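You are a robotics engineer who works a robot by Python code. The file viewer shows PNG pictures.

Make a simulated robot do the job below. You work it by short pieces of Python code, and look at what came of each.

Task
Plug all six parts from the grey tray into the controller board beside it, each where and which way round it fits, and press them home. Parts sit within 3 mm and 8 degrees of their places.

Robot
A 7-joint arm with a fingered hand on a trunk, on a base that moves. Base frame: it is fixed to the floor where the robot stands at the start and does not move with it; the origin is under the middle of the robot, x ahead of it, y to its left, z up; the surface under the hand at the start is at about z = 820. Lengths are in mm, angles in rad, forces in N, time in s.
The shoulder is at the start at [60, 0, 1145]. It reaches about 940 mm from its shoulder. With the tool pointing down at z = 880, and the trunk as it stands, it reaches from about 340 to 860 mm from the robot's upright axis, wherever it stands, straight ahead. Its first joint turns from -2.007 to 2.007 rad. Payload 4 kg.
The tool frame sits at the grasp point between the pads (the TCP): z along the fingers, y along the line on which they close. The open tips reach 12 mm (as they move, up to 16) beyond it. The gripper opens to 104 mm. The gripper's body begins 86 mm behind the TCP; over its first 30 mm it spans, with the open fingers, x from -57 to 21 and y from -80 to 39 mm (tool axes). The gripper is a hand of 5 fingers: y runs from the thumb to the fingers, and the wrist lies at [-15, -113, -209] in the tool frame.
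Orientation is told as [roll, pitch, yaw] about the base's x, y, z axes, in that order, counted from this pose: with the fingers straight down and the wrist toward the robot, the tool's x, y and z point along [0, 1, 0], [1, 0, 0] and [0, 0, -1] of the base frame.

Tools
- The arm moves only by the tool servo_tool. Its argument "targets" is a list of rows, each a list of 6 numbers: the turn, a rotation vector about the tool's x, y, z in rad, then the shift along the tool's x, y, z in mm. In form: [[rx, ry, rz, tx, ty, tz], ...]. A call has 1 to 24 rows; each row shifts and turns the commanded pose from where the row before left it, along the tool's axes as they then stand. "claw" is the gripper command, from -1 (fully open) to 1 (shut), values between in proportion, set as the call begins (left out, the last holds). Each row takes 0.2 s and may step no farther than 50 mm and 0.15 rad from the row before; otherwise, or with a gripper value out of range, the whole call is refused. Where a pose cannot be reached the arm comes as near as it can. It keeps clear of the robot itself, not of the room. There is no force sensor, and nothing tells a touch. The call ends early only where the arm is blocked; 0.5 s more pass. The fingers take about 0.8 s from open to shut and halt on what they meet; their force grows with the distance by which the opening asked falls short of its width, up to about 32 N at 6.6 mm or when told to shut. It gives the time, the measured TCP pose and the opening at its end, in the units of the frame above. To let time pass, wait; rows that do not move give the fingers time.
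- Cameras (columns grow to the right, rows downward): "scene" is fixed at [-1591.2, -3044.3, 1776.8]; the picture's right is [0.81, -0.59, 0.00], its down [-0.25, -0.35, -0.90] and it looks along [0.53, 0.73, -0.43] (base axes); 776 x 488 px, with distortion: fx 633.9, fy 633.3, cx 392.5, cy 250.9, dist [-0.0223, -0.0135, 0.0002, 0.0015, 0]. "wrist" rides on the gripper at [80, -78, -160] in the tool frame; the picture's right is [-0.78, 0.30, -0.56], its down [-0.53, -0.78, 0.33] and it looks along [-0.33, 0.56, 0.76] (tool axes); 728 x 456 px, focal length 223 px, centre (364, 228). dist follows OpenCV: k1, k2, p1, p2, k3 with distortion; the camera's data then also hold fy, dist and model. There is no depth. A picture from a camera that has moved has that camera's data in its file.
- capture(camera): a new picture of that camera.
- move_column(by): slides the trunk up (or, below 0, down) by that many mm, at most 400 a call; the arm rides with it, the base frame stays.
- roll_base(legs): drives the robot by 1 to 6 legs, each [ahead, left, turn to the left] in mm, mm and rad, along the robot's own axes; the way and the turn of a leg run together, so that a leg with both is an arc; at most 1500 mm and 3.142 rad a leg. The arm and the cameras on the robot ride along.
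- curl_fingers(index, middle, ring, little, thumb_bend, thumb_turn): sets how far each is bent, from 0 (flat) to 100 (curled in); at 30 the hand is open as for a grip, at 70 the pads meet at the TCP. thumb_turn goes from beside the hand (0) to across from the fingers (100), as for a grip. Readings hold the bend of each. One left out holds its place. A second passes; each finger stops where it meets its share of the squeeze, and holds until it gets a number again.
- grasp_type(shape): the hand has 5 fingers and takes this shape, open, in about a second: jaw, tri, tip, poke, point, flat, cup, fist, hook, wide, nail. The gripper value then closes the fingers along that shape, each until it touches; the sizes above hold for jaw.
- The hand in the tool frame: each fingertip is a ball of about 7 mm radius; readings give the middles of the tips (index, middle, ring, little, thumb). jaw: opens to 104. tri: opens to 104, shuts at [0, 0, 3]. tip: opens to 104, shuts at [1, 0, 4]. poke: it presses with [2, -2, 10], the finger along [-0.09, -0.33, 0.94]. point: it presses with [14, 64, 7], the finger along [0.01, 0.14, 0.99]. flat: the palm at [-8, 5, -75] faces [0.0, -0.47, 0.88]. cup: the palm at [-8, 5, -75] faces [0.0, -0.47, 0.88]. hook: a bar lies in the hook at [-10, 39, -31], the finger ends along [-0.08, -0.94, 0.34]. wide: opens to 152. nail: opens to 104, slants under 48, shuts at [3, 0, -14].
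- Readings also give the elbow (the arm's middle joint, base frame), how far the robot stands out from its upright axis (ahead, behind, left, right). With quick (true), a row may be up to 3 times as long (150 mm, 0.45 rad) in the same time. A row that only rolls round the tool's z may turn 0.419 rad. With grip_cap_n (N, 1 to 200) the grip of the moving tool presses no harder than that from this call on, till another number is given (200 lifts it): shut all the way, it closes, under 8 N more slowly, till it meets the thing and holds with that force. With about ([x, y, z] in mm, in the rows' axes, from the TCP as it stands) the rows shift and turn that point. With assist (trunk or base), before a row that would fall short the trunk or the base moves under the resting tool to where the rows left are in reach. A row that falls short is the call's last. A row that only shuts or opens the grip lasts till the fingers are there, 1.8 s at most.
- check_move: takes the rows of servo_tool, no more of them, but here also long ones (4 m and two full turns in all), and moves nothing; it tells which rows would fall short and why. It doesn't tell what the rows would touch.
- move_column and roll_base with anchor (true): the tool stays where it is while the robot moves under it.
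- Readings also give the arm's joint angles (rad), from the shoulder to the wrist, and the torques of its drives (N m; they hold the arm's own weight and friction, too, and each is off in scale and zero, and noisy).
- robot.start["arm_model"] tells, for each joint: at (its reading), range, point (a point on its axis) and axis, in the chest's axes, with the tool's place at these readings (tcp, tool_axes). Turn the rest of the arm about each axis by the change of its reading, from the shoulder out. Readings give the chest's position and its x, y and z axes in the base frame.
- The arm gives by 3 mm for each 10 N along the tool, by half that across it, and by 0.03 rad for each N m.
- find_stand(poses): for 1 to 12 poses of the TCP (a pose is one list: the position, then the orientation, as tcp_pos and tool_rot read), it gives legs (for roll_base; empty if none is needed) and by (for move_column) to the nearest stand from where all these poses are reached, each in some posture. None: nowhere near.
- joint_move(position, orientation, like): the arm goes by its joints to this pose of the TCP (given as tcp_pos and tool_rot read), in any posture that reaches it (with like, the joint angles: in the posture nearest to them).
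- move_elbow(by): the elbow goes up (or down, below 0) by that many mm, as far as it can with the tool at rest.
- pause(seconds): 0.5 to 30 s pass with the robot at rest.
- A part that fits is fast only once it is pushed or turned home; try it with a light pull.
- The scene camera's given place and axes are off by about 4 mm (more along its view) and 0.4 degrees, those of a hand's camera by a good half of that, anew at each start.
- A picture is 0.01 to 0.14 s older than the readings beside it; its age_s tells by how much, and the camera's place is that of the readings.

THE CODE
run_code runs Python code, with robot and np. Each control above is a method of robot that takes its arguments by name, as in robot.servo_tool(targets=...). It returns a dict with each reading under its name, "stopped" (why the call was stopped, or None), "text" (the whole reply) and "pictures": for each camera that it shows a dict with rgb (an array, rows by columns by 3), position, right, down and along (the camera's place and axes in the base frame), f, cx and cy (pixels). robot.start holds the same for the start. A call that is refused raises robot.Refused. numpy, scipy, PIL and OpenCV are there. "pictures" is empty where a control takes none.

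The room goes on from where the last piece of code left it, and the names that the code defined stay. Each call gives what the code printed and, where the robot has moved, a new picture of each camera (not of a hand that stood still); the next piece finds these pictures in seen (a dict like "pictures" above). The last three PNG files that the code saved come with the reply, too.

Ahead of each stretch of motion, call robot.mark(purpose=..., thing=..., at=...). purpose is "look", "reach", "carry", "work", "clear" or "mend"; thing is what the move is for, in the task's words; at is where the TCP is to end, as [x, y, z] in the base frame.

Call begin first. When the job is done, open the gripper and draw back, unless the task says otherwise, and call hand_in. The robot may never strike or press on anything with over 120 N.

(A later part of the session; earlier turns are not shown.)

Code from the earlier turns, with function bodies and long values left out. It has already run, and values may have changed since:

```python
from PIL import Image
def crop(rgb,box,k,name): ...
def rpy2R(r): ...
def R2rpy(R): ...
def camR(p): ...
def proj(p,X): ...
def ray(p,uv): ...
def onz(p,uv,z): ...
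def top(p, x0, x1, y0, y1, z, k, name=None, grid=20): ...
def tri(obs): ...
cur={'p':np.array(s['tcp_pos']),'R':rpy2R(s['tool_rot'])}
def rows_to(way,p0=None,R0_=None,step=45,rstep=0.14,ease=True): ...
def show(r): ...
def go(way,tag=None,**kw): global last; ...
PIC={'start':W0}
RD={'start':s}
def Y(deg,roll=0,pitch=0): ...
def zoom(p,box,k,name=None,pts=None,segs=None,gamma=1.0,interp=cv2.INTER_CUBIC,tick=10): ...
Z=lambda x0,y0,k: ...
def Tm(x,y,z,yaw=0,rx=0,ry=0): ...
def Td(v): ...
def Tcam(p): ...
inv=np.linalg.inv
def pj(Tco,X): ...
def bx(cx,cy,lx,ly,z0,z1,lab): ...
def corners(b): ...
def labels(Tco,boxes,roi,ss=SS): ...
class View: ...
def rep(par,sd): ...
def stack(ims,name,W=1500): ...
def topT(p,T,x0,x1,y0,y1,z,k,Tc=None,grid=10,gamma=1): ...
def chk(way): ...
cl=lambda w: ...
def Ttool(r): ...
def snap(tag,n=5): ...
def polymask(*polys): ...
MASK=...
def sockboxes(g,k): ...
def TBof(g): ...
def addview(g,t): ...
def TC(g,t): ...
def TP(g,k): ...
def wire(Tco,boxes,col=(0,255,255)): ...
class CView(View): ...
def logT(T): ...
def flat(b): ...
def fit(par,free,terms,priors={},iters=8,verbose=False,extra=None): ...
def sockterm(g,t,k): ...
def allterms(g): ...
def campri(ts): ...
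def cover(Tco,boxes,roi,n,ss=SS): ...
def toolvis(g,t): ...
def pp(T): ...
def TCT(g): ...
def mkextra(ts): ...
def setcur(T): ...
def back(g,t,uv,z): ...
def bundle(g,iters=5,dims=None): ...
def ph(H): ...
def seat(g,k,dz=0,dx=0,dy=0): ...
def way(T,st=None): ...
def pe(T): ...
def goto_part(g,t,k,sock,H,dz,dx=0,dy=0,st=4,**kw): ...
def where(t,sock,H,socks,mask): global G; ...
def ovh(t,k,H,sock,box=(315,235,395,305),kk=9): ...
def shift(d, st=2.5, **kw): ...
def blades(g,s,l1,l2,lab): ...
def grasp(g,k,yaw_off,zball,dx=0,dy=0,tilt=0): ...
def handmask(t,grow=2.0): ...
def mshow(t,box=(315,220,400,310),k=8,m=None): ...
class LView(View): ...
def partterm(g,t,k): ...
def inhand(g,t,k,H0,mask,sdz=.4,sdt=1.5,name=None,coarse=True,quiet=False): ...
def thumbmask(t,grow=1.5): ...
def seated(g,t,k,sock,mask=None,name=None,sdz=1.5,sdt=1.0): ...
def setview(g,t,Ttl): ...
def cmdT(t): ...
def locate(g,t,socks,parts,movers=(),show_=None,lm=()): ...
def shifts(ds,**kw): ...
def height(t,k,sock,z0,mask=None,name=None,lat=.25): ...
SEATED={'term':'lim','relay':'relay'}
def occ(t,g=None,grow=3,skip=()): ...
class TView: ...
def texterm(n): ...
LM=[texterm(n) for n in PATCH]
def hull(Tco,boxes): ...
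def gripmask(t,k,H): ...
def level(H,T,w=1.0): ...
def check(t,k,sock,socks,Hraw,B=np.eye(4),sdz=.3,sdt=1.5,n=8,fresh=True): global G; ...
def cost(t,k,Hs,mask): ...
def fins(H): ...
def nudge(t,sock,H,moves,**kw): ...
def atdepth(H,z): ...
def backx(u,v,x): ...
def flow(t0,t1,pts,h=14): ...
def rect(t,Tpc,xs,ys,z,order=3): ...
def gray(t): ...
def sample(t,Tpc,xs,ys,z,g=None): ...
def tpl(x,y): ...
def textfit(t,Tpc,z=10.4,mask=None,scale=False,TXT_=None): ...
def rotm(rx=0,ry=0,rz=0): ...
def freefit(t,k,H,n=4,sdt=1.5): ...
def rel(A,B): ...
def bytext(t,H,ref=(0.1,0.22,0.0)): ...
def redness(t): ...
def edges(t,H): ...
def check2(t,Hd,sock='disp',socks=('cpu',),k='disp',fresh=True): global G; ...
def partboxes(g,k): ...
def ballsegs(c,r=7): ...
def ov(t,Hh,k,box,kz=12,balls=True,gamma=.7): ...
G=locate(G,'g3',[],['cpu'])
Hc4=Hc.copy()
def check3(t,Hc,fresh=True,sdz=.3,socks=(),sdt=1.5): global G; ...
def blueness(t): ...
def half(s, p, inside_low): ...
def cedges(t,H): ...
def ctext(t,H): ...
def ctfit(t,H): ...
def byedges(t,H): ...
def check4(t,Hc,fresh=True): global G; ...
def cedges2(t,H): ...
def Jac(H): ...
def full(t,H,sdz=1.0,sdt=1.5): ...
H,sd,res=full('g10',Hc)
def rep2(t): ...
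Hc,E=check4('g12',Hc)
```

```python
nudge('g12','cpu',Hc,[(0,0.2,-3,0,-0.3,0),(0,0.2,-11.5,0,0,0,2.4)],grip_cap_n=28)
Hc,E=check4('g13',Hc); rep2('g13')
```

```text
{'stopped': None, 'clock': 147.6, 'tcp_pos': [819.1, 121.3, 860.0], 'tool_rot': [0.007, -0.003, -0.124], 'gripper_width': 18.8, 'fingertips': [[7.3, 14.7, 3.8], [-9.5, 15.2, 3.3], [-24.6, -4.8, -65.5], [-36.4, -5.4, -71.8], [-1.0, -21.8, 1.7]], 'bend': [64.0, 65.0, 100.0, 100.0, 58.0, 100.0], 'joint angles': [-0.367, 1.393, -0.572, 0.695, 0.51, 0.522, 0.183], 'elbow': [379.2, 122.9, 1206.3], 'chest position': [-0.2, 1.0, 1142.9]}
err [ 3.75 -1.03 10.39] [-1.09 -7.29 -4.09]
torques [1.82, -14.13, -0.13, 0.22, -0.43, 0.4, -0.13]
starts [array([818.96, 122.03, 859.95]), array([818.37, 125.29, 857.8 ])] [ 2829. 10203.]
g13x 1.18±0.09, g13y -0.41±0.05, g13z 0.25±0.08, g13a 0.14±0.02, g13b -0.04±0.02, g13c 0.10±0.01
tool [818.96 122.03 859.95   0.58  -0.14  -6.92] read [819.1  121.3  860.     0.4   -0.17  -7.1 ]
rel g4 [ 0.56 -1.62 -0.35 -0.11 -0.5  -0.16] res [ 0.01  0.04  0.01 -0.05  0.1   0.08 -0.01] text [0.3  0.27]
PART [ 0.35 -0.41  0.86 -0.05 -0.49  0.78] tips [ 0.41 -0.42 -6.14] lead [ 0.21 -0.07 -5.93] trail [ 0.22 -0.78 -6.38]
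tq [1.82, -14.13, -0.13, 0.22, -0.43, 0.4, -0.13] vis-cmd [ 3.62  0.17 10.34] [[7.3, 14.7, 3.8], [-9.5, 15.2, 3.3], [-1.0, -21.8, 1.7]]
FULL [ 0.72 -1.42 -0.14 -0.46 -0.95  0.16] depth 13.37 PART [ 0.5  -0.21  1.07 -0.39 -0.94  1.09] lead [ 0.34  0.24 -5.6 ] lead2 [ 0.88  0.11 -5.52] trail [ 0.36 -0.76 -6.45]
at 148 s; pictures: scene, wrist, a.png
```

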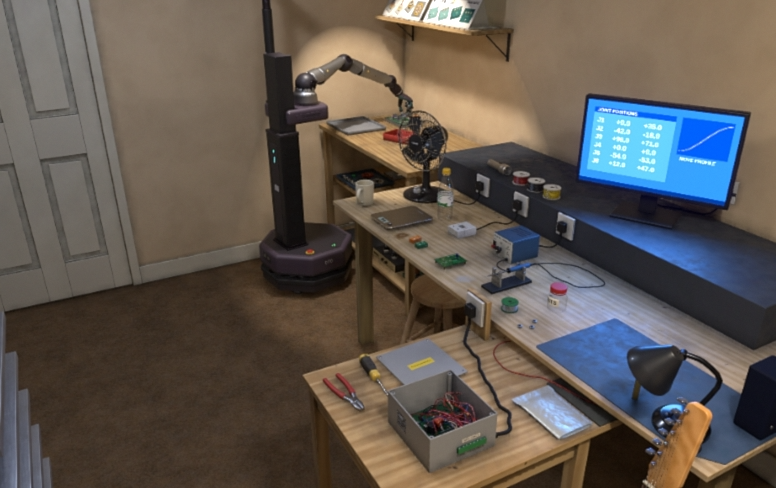

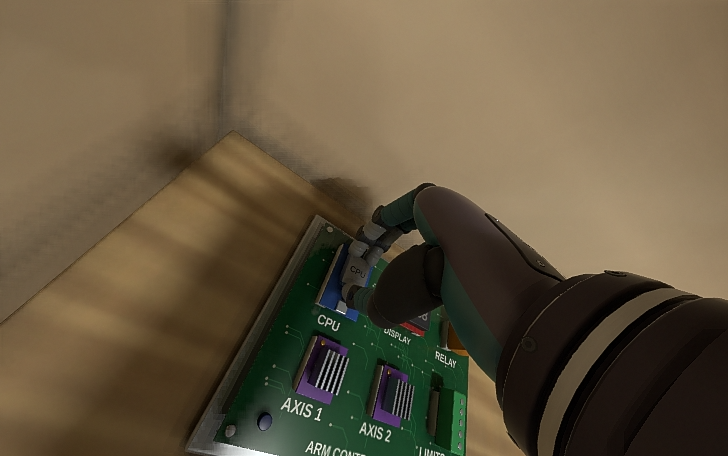

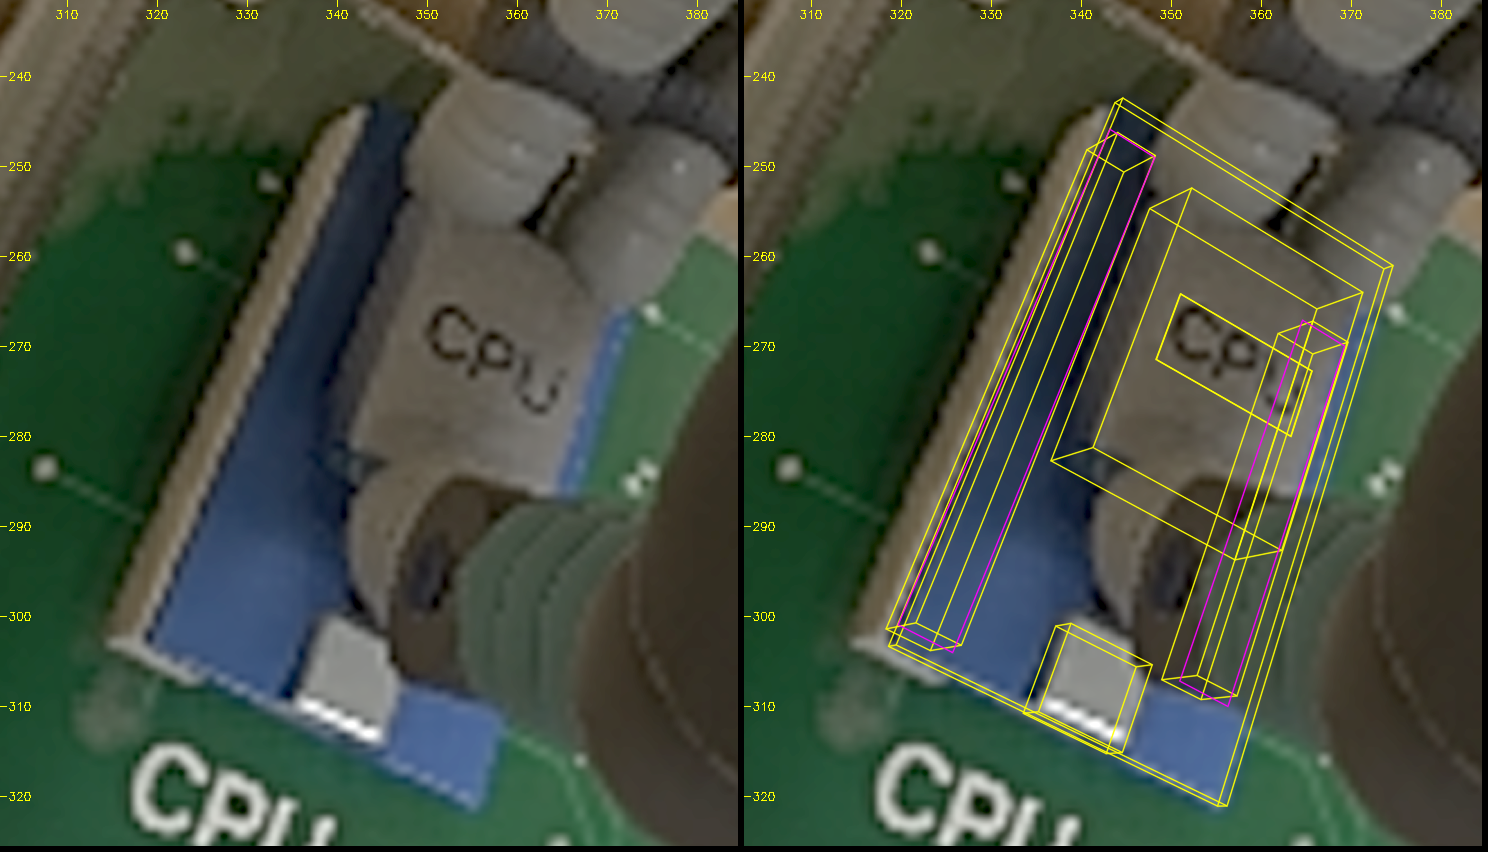

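```python
nudge('g13','cpu',Hc,[(0,0,-3.2,0,0,0,1.7)])
Hc,E=check4('g14',Hc); rep2('g14')
```

```text
{'stopped': None, 'clock': 148.3, 'tcp_pos': [819.4, 121.4, 859.9], 'tool_rot': [0.007, -0.003, -0.124], 'gripper_width': 19.1, 'fingertips': [[7.3, 14.7, 3.8], [-9.5, 15.2, 3.3], [-24.6, -4.8, -65.5], [-36.4, -5.4, -71.8], [-1.0, -21.8, 1.7]], 'bend': [65.0, 65.0, 100.0, 100.0, 58.0, 100.0], 'joint angles': [-0.365, 1.396, -0.572, 0.688, 0.508, 0.525, 0.185], 'elbow': [382.3, 123.9, 1203.6], 'chest position': [-1.7, 1.2, 1143.9]}
err [ 4.05 -0.93 13.49] [-1.09 -7.29 -4.09]
torques [1.86, -10.66, 0.25, 0.89, -0.43, 0.45, -0.1]
starts [array([819.21, 122.05, 859.81]), array([818.23, 125.79, 856.87])] [ 2770. 10018.]
g14x 1.19±0.09, g14y -0.41±0.05, g14z 0.20±0.08, g14a 0.11±0.02, g14b -0.03±0.03, g14c 0.12±0.01
tool [819.21 122.05 859.81   0.61  -0.11  -6.9 ] read [819.4  121.4  859.9    0.4   -0.17  -7.1 ]
rel g4 [ 0.29 -1.72 -0.35 -0.11 -0.5  -0.01] res [ 0.09  0.04 -0.05  0.02 -0.05  0.08  0.06] text [0.4  0.27]
PART [ 0.32 -0.46  0.71 -0.02 -0.45  0.95] tips [ 0.37 -0.46 -6.29] lead [ 0.14 -0.04 -6.08] trail [ 0.15 -0.89 -6.5 ]
tq [1.86, -10.66, 0.25, 0.89, -0.43, 0.45, -0.1] vis-cmd [ 3.87  0.22 13.4 ] [[7.3, 14.7, 3.8], [-9.5, 15.2, 3.3], [-1.0, -21.8, 1.7]]
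FULL [ 0.42 -1.5  -0.07 -0.77 -0.86  0.18] depth 13.3 PART [ 0.45 -0.24  1.   -0.67 -0.83  1.14] lead [ 0.27  0.19 -5.79] lead2 [ 0.82  0.06 -5.56] trail [ 0.28 -0.85 -6.54]
at 148 s; pictures: scene, wrist, a.png
```

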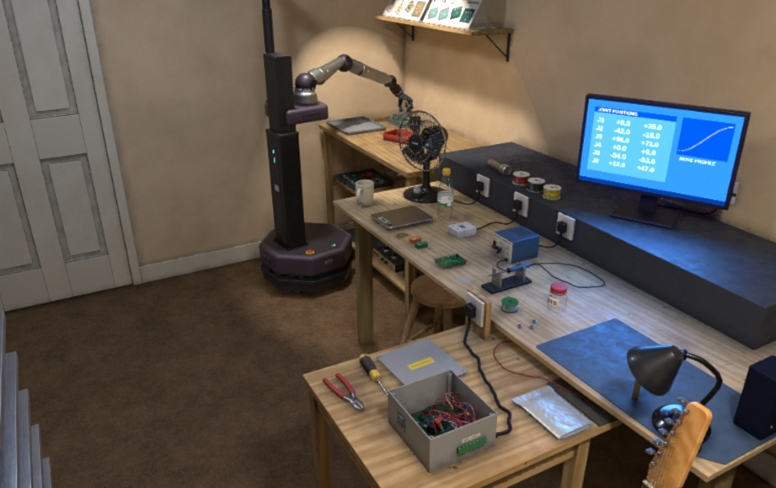

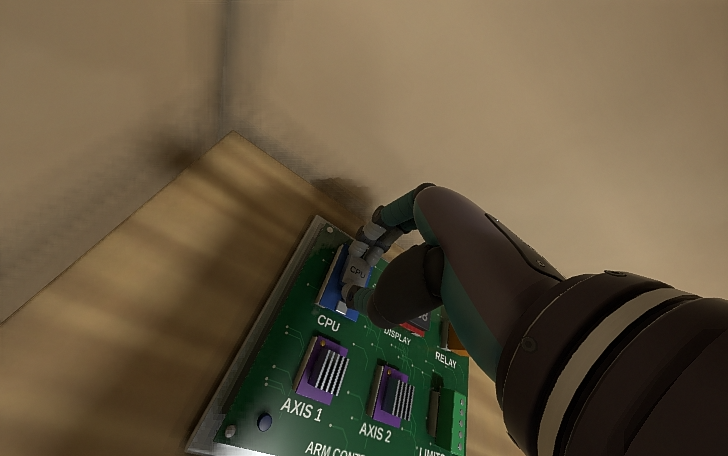

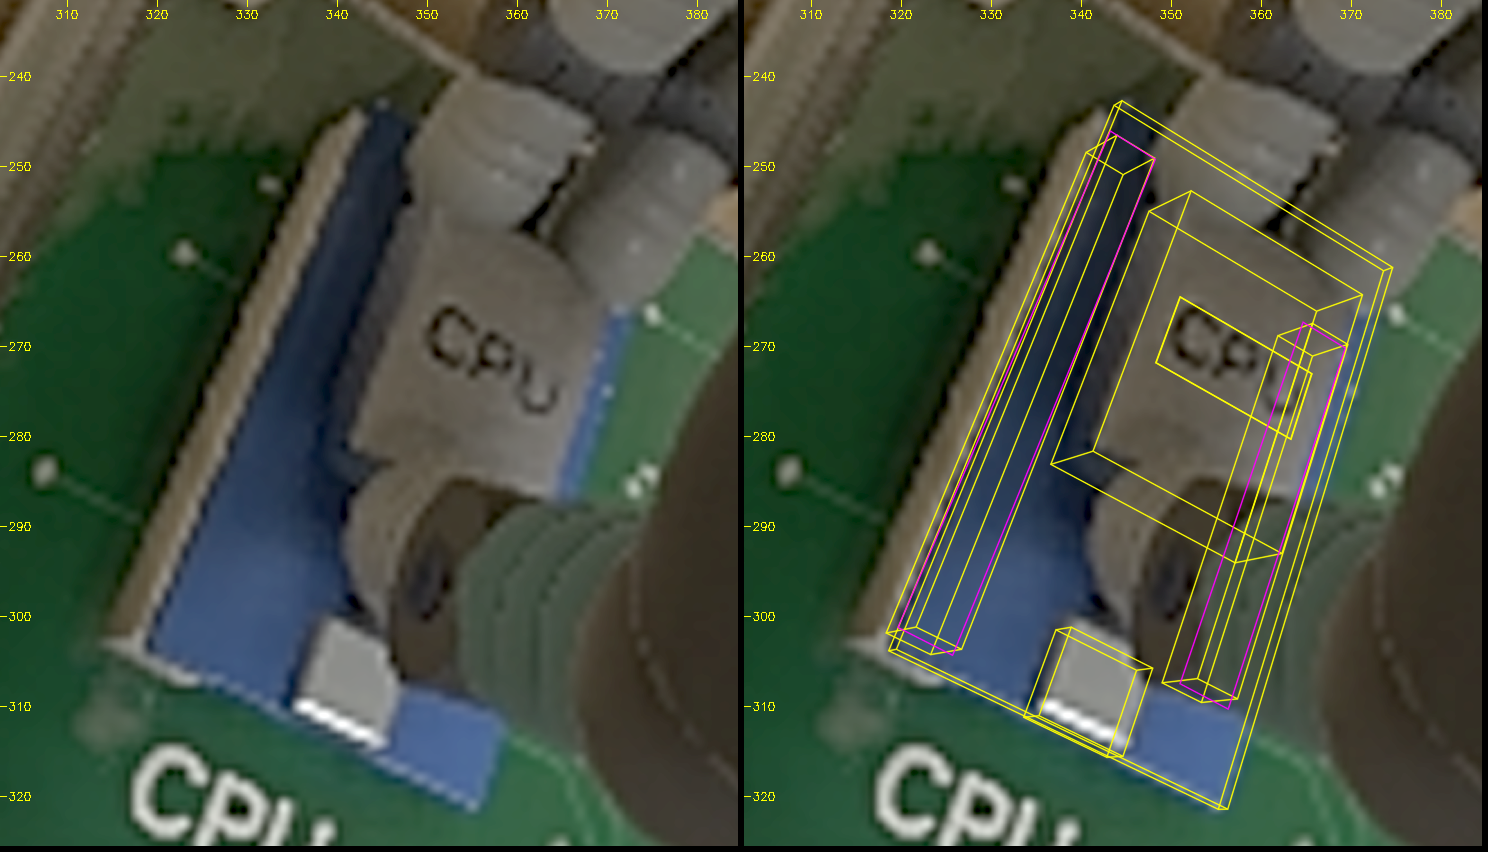

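```python
nudge('g14','cpu',Hc,[(0.4,0,19.5,0,0,0,6.5)])
Hc,E=check4('g15',Hc); rep2('g15')
```

```text
{'stopped': None, 'clock': 149.7, 'tcp_pos': [818.6, 118.9, 862.3], 'tool_rot': [0.005, 0.008, -0.125], 'gripper_width': 18.0, 'fingertips': [[9.0, 14.9, 3.7], [-11.0, 15.0, 4.0], [-24.6, -4.8, -65.5], [-36.4, -5.4, -71.8], [0.1, -21.0, 1.7]], 'bend': [63.0, 64.0, 100.0, 100.0, 58.0, 100.0], 'joint angles': [-0.368, 1.374, -0.569, 0.714, 0.503, 0.532, 0.178], 'elbow': [380.3, 125.5, 1210.0], 'chest position': [3.0, 2.5, 1143.6]}
err [ 2.85 -3.38 -3.61] [-1.73  3.87 -5.07]
torques [2.19, -36.29, -3.52, -4.56, -0.66, -0.84, -0.05]
starts [array([818.18, 121.09, 862.61]), array([816.9 , 119.64, 862.89])] [ 3123. 11396.]
g15x 0.68±0.09, g15y -1.02±0.05, g15z -0.13±0.08, g15a 0.20±0.02, g15b -0.02±0.02, g15c 0.15±0.01
tool [818.18 121.09 862.61   0.33   0.6   -7.  ] read [818.6  118.9  862.3    0.29   0.46  -7.16]
rel g4 [ 0.36  0.37 -0.36 -0.11 -0.5  -0.69] res [-0.05 -0.13 -0.19  0.05 -0.14 -0.36 -0.21] text [-0.03  0.23]
PART [-0.72  0.49  3.63 -0.29  0.26  0.17] tips [-0.75  0.45 -3.37] lead [-0.79  0.53 -3.56] trail [-0.79  0.37 -3.33]
tq [2.19, -36.29, -3.52, -4.56, -0.66, -0.84, -0.05] vis-cmd [ 2.56 -0.87 -3.3 ] [[9.0, 14.9, 3.7], [-11.0, 15.0, 4.0], [0.1, -21.0, 1.7]]
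FULL [ 0.89  0.07 -1.46  0.36 -1.93 -0.25] depth 14.7 PART [-0.19  0.2   2.52  0.19 -1.17  0.61] lead [-0.21  0.5  -3.91] lead2 [ 0.09  0.42 -4.14] trail [-0.19 -0.06 -4.97]
at 150 s; pictures: scene, wrist, a.png
```

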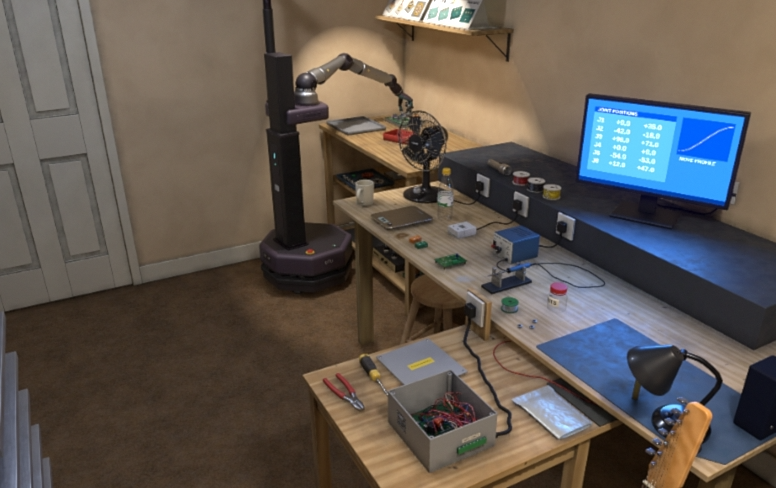

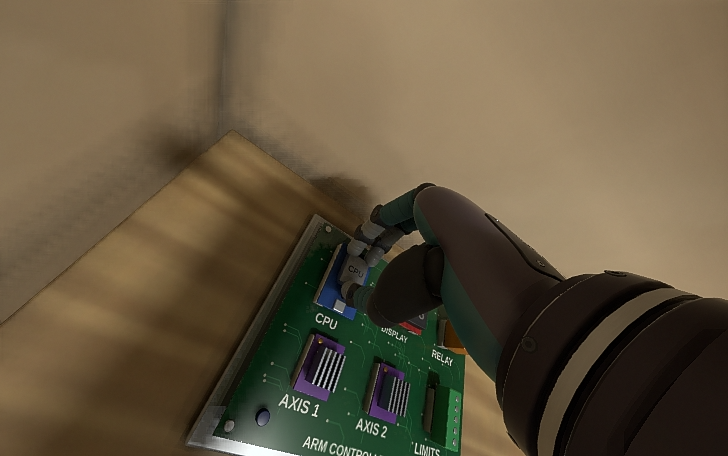

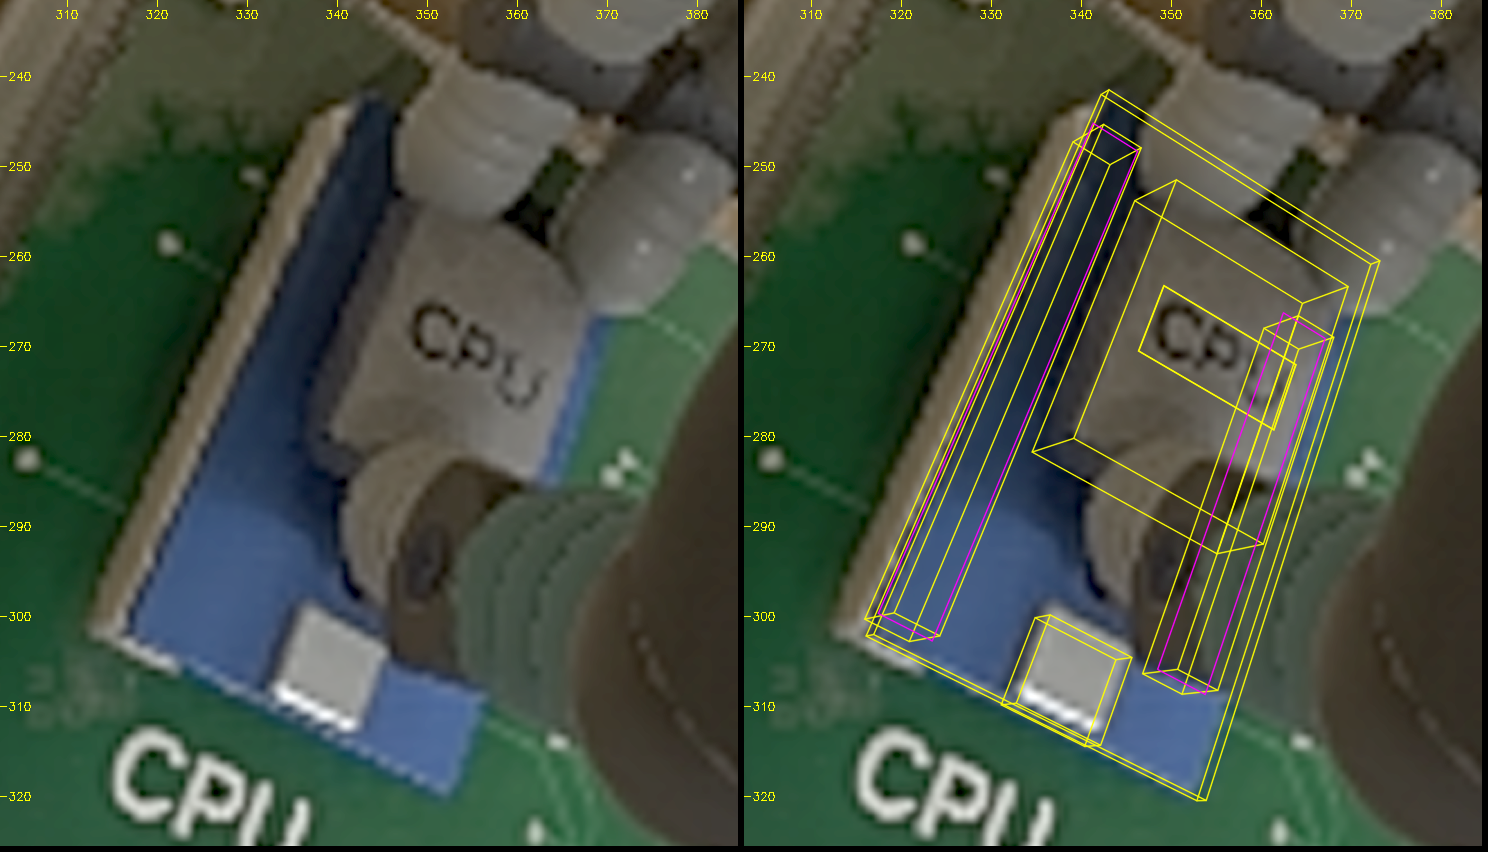

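```python
def cpu_seat(t,z=0.8):
    H=inv(toolvis(G,t))@seat(G,'cpu',z)
    H2,res=byedges(t,H)
    return rel(H,H2)[[0,1,5]],res
for t in ['g13','g14','g15']: print(t,*cpu_seat(t))
robot.mark(purpose='clear',thing='CPU module',at=[720,45,990])
last=robot.servo_tool(targets=[[0,0,0,0,0,0]],claw=cl(33),grip_cap_n=8)
print(last['fingertips'],last['gripper_width'],last['tcp_pos'])
SEATED['cpu']='cpu'
snap('g16',8); addview(G,'g16')
MASK['g16']=handmask('g16')|occ('g16')
G=locate(G,'g16',[],[],lm=LM)
print('g16',*cpu_seat('g16'))
stack([zoom(PIC[t_],(303,232,385,326),6,gamma=.6) for t_ in ('g12','g14','g16')],'a.png',W=1600)
```

```text
g13 [ 0.3  -0.44  0.62] [ 0.02  0.05  0.01 -0.03  0.06  0.06  0.02]
g14 [ 0.24 -0.42  0.77] [ 0.07  0.03 -0.06  0.05 -0.09  0.05  0.07]
g15 [-0.06 -0.63  0.  ] [ 0.04  0.03  0.06  0.09 -0.18 -0.01  0.17]
[[9.2, 23.7, 3.5], [-8.1, 24.1, 3.8], [-25.4, -6.6, -60.5], [-35.6, -8.7, -65.8], [-0.4, -24.8, 2.3]] 35.1 [819.5, 120.5, 864.2]
starts [array([818.45, 119.64, 864.26]), array([817.56, 119.67, 864.5 ])] [3103. 8777.]
g16x 0.31±0.10, g16y 0.24±0.05, g16z -0.09±0.09, g16a 0.19±0.02, g16b -0.11±0.03, g16c 0.11±0.01
tool [818.45 119.64 864.26   0.27   0.36  -7.14] read [819.5  120.5  864.2    0.23   0.23  -7.28]
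g16 [ 0.07 -0.78 -0.66] [-0.03  0.06  0.18 -0.12  0.24  0.08  0.04]
at 151 s; pictures: scene, wrist, a.png
```

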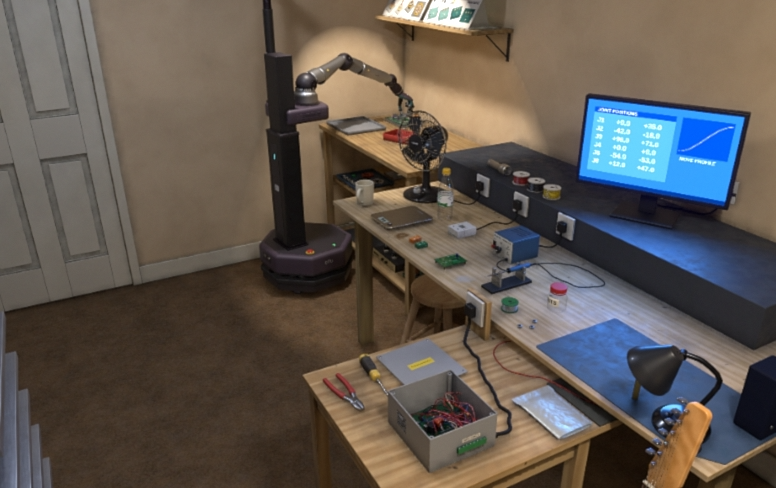

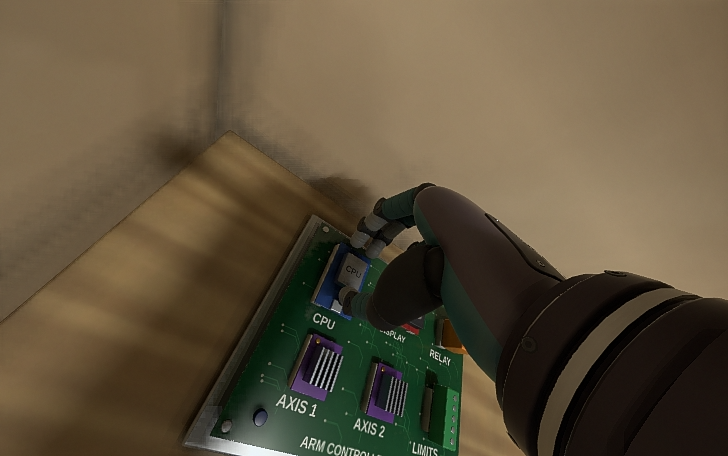

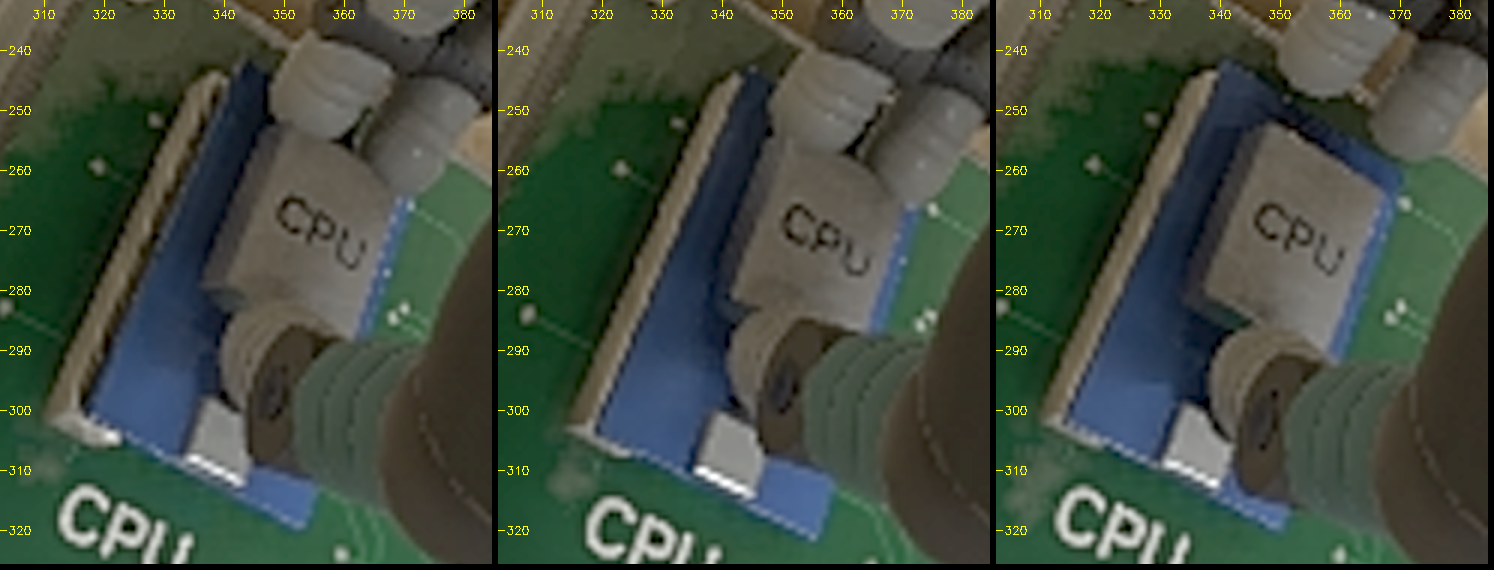

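```python
for t in ['g12','g13','g14','g15','g16']:
    H0=byedges(t,inv(toolvis(G,t))@seat(G,'cpu',1.5 if t!='g12' else 5.5))[0]
    H,sd,res=full(t,H0,sdz=10,sdt=0.6); E=inv(seat(G,'cpu'))@toolvis(G,t)@H
    print(t,rel(np.eye(4),E),'sd',np.round(sd,2),'res',np.round(res,1))
t='g16'
for z0 in (0.5,3.0):
    H=byedges(t,inv(toolvis(G,t))@seat(G,'cpu',z0))[0]
    for i in range(3): H=inhand(G,t,'cpu',H,handmask(t),sdz=4,sdt=.4,coarse=False,quiet=True,name='b.png')
    print('box fit',rel(seat(G,'cpu'),toolvis(G,t)@H))
ims=[topT(PIC[t],seat(G,'cpu'),-36,36,-24,28,0,9,Tc=TC(G,t),gamma=0.6) for t in ['g14','g15','g16']]
stack(ims,'a.png',W=1500)
```

```text
g12 [0.14 0.1  7.2  0.2  0.36 0.02] sd [0.23 0.24 0.51 0.43 0.49 0.33] res [-0.   0.1  0.3 -0.2  0.1 -0.   0.1 -0.2 -0.1 -0.2]
g13 [ 0.32 -0.06  1.36 -0.09 -0.27  0.87] sd [0.23 0.24 0.51 0.43 0.49 0.33] res [-0.  -0.  -0.1  0.   0.   0.   0.   0.2 -0.   0.2]
g14 [ 0.27 -0.09  1.3  -0.25 -0.22  0.96] sd [0.22 0.24 0.51 0.43 0.49 0.33] res [ 0.  -0.1 -0.2  0.1 -0.1  0.   0.   0.   0.1  0.2]
g15 [-0.17  0.08  2.26  0.13 -0.58  0.34] sd [0.22 0.24 0.52 0.43 0.5  0.33] res [-0.  -0.1 -0.1  0.2 -0.2 -0.1  0.1  0.2  0.1  0.1]
g16 [-0.09 -0.04  2.28  0.32 -0.42 -0.37] sd [0.22 0.24 0.52 0.43 0.5  0.33] res [-0.1 -0.1  0.  -0.1  0.3  0.  -0.   0.4 -0.1  0.2]
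box fit [-1.1   1.12  4.62  0.32  0.18 -0.54]
box fit [-1.11  1.14  4.65  0.31  0.18 -0.54]
at 151 s; pictures: b.png, a.png
```

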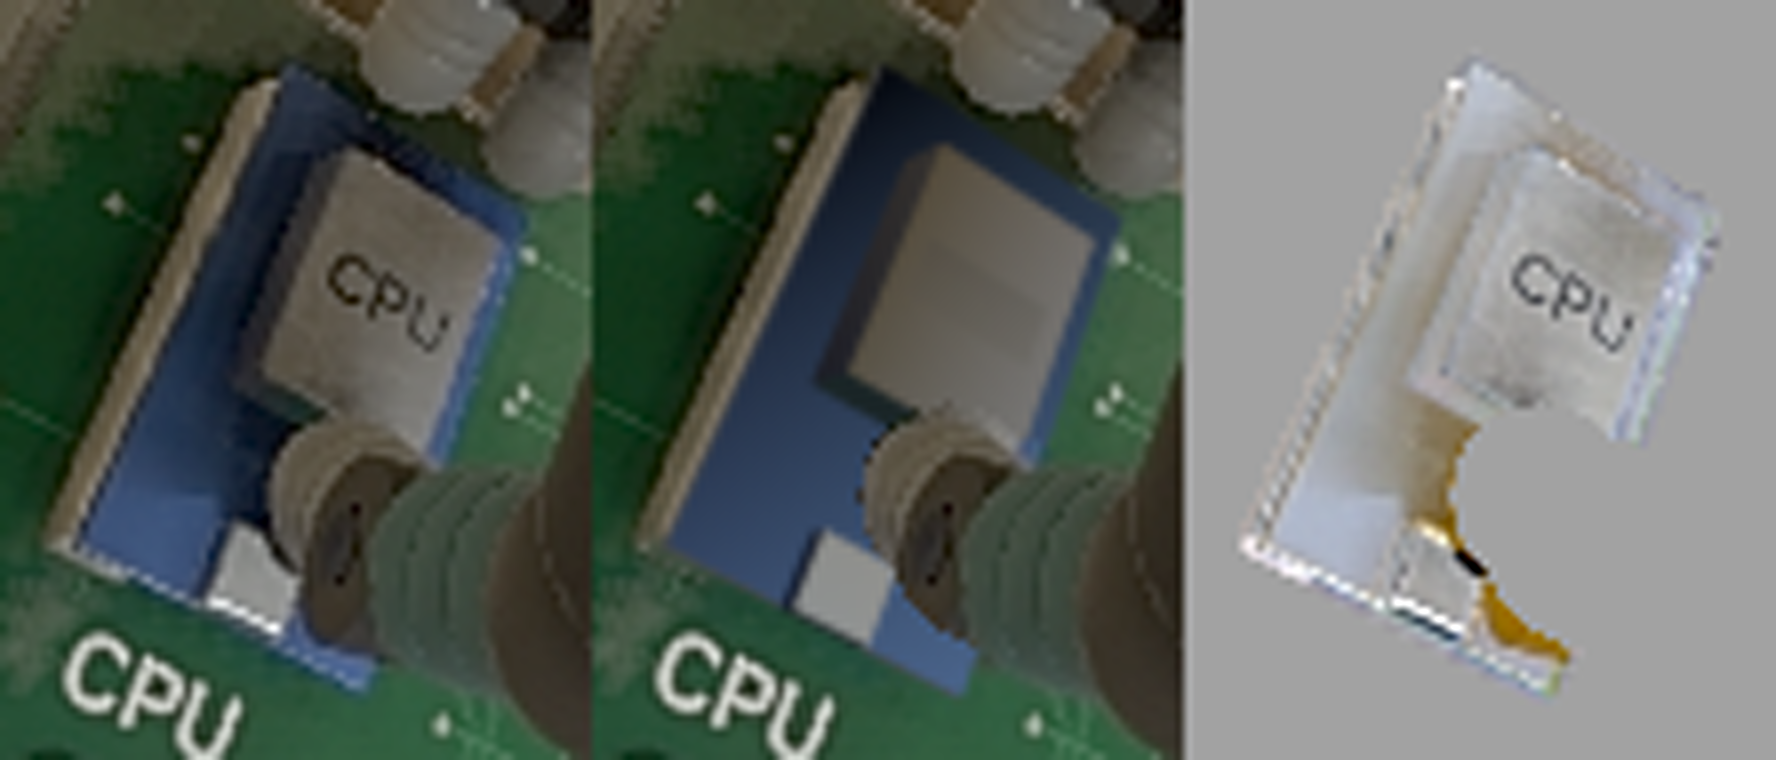

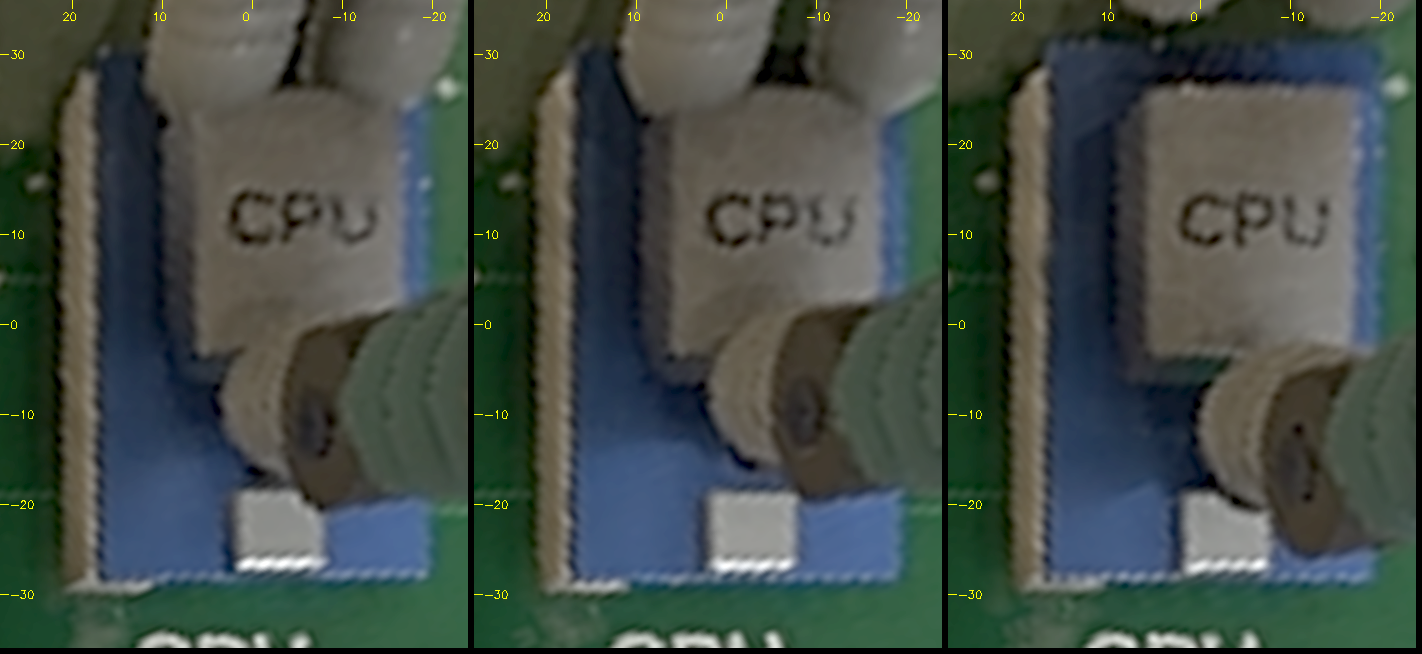

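```python
Sc=seat(G,'cpu'); tv=(inv(Sc)@toolvis(G,'g16'))[:3,3]; print(np.round(tv,2), cur['p'])
robot.mark(purpose='work',thing='CPU module',at=[float(v) for v in (Sc@[4,0,20.5,1])[:3]])
Rb=TBof(G)[:3,:3]
p0=cur['p'].copy(); R0c=cur['R'].copy()
p1=p0+Rb@[4.0-tv[0],0.3-tv[1],7.0]
go([(p0+[0,0,6],R0c,6),(p1,R0c,8)])
last=robot.servo_tool(targets=[[0,0,0,0,0,0]],claw=1,grip_cap_n=28)
print(last['fingertips'],last['gripper_width'],last['tcp_pos'])
snap('g17',8); addview(G,'g17')
MASK['g17']=handmask('g17')|occ('g17')
G=locate(G,'g17',[],[],lm=LM)
Tv=inv(Sc)@toolvis(G,'g17'); print('tool in socket',np.round(Tv[:3,3],2),'cmd',np.round((inv(Sc)@np.r_[cur['p'],1])[:3],2),[np.round((Tv@np.r_[RD['g17']['fingertips'][i],1])[:3],1) for i in (0,1,4)])
print('g17',*cpu_seat('g17'))
Image.fromarray(zoom(PIC['g17'],(303,232,385,326),8,gamma=.6)).save('a.png')
```

```text
[ 9.28 -0.95 18.78] [815.75 122.28 865.91]
{'stopped': None, 'clock': 151.7, 'tcp_pos': [812.5, 121.0, 871.3], 'tool_rot': [0.006, 0.002, -0.127], 'gripper_width': 30.2, 'fingertips': [[9.1, 23.8, 4.7], [-9.2, 23.4, 3.6], [-25.1, -7.0, -54.7], [-36.4, -8.5, -61.7], [0.2, -23.8, 3.3]], 'bend': [57.0, 57.0, 95.0, 96.0, 59.0, 100.0], 'joint angles': [-0.396, 1.354, -0.604, 0.754, 0.553, 0.525, 0.154], 'elbow': [374.1, 131.1, 1219.2], 'chest position': [1.7, 0.7, 1144.0]}
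err [ 1.83 -3.2  -1.61] [-1.48 -2.2  -7.08]
[[9.0, 14.3, 3.9], [-8.6, 4.3, 1.4], [-25.3, -7.1, -56.9], [-36.1, -8.2, -62.8], [2.5, 5.0, 0.0]] 0.6 [813.5, 121.0, 870.5]
starts [array([814.16, 122.35, 870.47]), array([812.17, 122.35, 870.46])] [ 3379. 11959.]
g17x 0.95±0.09, g17y 0.28±0.05, g17z 0.46±0.08, g17a 0.09±0.02, g17b -0.02±0.02, g17c 0.13±0.01
tool [814.16 122.35 870.47   0.32   0.25  -7.17] read [813.5  121.   870.5    0.23   0.11  -7.28]
tool in socket [ 4.68  1.19 24.99] cmd [ 0.98  2.57 27.43] [array([18.9, 10.3, 21.1]), array([ 9. , -7.4, 23.5]), array([ 9.7,  3.7, 25. ])]
g17 [ 0.04 -0.76 -0.39] [ 0.01  0.05  0.08  0.03 -0.05  0.02  0.13]
at 154 s; pictures: scene, wrist, a.png
```

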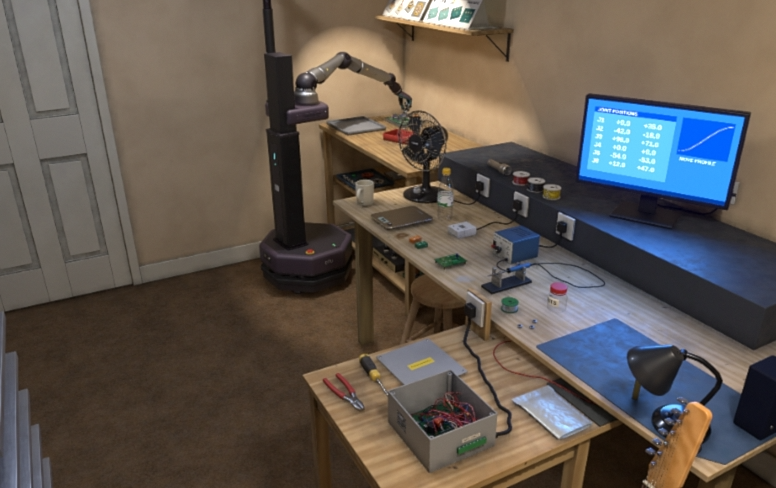

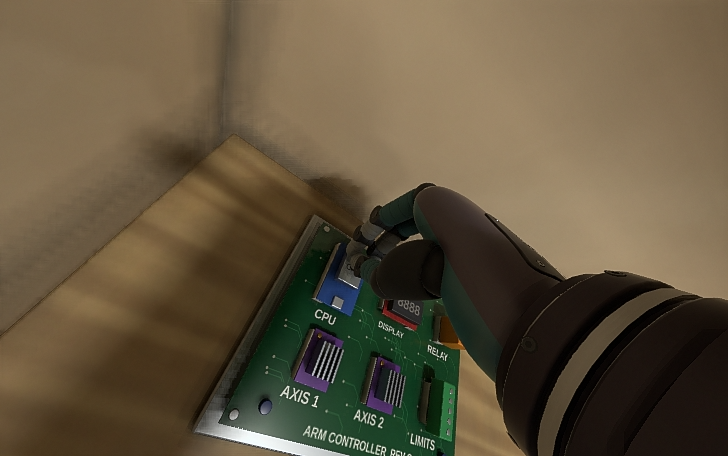

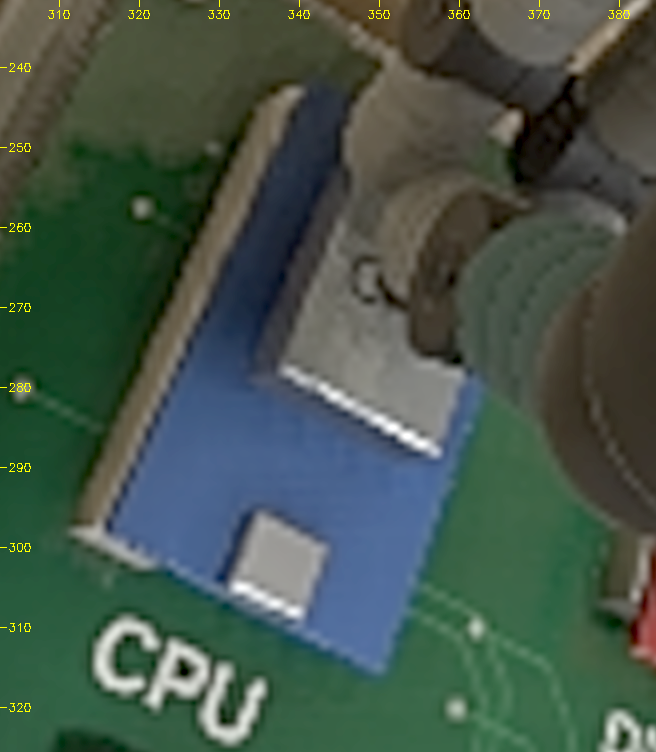

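```python
p0=cur['p'].copy(); R0c=cur['R'].copy()
go([(p0+Rb@[-10.5,-4,-1.5],R0c,6),(p0+Rb@[-11,-4,-19.5],R0c,3.1)])
snap('g18',8); addview(G,'g18')
MASK['g18']=handmask('g18')|occ('g18')
G=locate(G,'g18',[],[],lm=LM)
Tv=inv(Sc)@toolvis(G,'g18'); print('tool in socket',np.round(Tv[:3,3],2),'cmd',np.round((inv(Sc)@np.r_[cur['p'],1])[:3],2),[np.round((Tv@np.r_[RD['g18']['fingertips'][i],1])[:3],1) for i in (0,1,4)],RD['g18']['joint torques'])
print('g18',*cpu_seat('g18'))
ims=[topT(PIC[t],seat(G,'cpu'),-36,36,-24,28,0,9,Tc=TC(G,t),gamma=0.6) for t in ['g14','g17','g18']]
stack(ims,'a.png',W=1500)
```

```text
{'stopped': None, 'clock': 156.3, 'tcp_pos': [810.1, 120.8, 868.0], 'tool_rot': [0.017, -0.031, -0.125], 'gripper_width': 0.3, 'fingertips': [[9.0, 17.2, 4.6], [-10.5, -5.0, -3.0], [-24.7, -4.1, -66.5], [-36.5, -5.1, -70.6], [0.8, 15.6, -6.0]], 'bend': [61.0, 75.0, 100.0, 100.0, 76.0, 100.0], 'joint angles': [-0.405, 1.332, -0.576, 0.826, 0.562, 0.44, 0.126], 'elbow': [369.8, 133.3, 1226.9], 'chest position': [0.5, 2.1, 1144.3]}
err [10.86 -0.85 14.59] [  5.41 -36.3   -4.96]
starts [array([810.14, 122.21, 867.64]), array([807.67, 122.29, 867.2 ])] [ 3566. 12542.]
g18x 1.47±0.09, g18y 0.34±0.05, g18z 0.43±0.08, g18a 0.11±0.02, g18b -0.05±0.02, g18c 0.02±0.01
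tool [810.14 122.21 867.64   1.08  -1.7   -7.19] read [810.1  120.8  868.     0.97  -1.78  -7.16]
tool in socket [ 0.71  0.53 22.16] cmd [-10.02  -1.43   7.93] [array([18. ,  9.7, 18.2]), array([ -4.3, -10. ,  24.8]), array([16.1,  1.3, 28.6])] [0.82, -7.47, 1.1, 5.63, -0.87, 4.24, -0.52]
g18 [-0.26 -0.46  0.56] [ 0.09  0.01 -0.06  0.02 -0.03  0.08   nan]
at 156 s; pictures: scene, wrist, a.png
```

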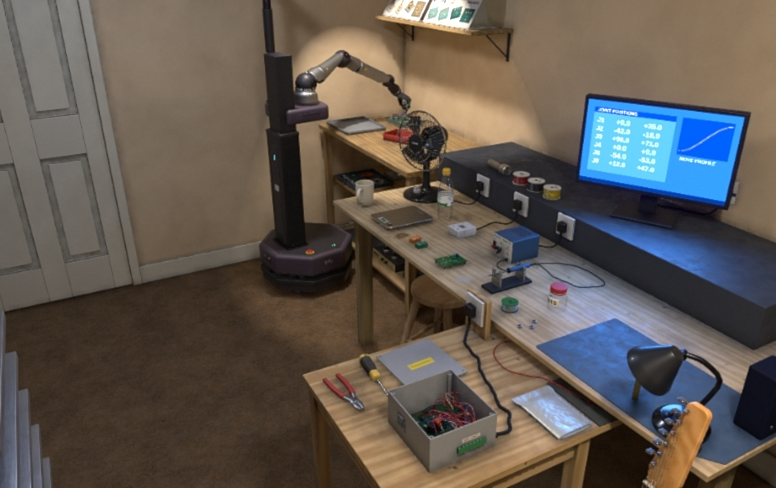

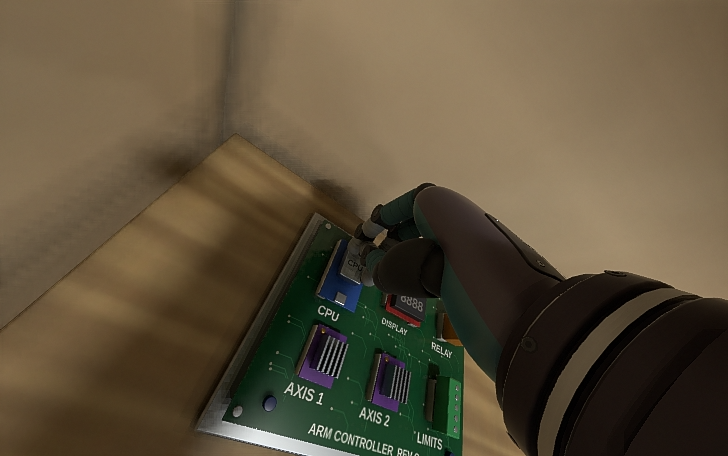

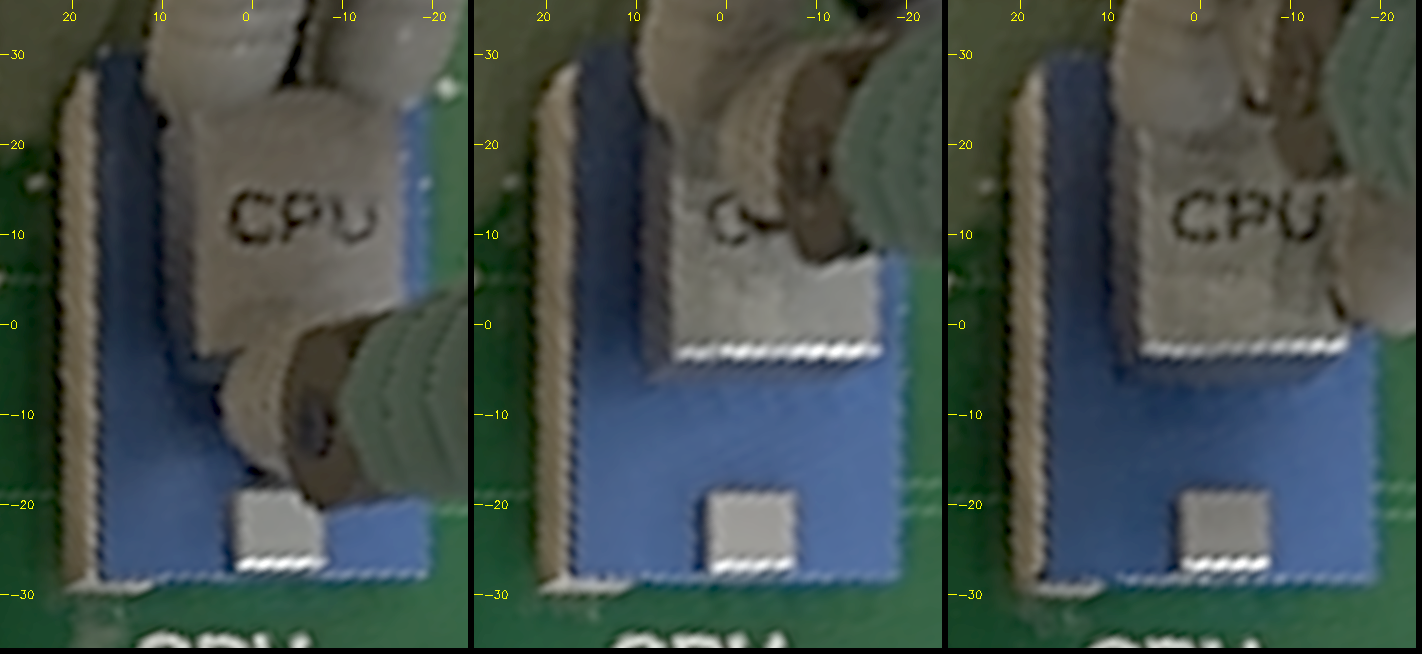

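```python
robot.mark(purpose='clear',thing='CPU module',at=[720,45,990])
p0=cur['p'].copy(); R0c=cur['R'].copy()
go([(p0+Rb@[6,2,8],R0c,6),(p0+Rb@[9.5,3.3,17],R0c,6),(p0+Rb@[9.5,3.3,45],R0c,14)])
snap('g19',8); addview(G,'g19')
MASK['g19']=handmask('g19')|occ('g19')
G=locate(G,'g19',[],[],lm=LM)
print('g19',*cpu_seat('g19'))
t='g19'
H0=byedges(t,inv(toolvis(G,t))@seat(G,'cpu',1.0))[0]
H,sd,res=full(t,H0,sdz=10,sdt=0.6); print(t,rel(seat(G,'cpu'),toolvis(G,t)@H),'sd',np.round(sd,2),'res',np.round(res,1))
ims=[topT(PIC[t],seat(G,'cpu'),-36,36,-24,28,0,9,Tc=TC(G,t),gamma=0.6) for t in ['g17','g18','g19']]
stack(ims,'a.png',W=1500)
```

```text
{'stopped': None, 'clock': 158.0, 'tcp_pos': [810.0, 119.8, 896.1], 'tool_rot': [0.003, 0.006, -0.128], 'gripper_width': 0.0, 'fingertips': [[8.8, 14.7, 4.0], [-10.0, -5.8, -2.3], [-24.7, -4.1, -66.5], [-36.5, -5.1, -70.6], [0.8, 15.6, -6.0]], 'bend': [65.0, 75.0, 100.0, 100.0, 75.0, 100.0], 'joint angles': [-0.401, 1.297, -0.595, 0.791, 0.536, 0.545, 0.143], 'elbow': [369.6, 130.7, 1238.6], 'chest position': [1.8, 1.5, 1143.3]}
err [ 0.91 -3.9  -2.31] [-3.96  2.14 -8.06]
starts [array([811.24, 120.92, 895.57]), array([811.23, 120.92, 895.58])] [2838. 2840.]
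g19x 1.18±0.11, g19y -0.59±0.07, g19z 0.21±0.10, g19a 0.10±0.02, g19b -0.05±0.03, g19c -0.03±0.01
tool [811.24 120.92 895.57   0.29   0.33  -7.25] read [810.   119.8  896.1    0.17   0.34  -7.33]
g19 [-0.23 -0.55  0.21] [ 0.07  0.02 -0.06 -0.02  0.06  0.1  -0.04]
g19 [-0.16 -0.29  1.12 -0.34 -0.09  0.41] sd [0.24 0.23 0.61 0.46 0.51 0.31] res [ 0.  -0.1 -0.2  0.   0.   0.1 -0.   0.1 -0.   0.2]
at 158 s; pictures: scene, wrist, a.png
```

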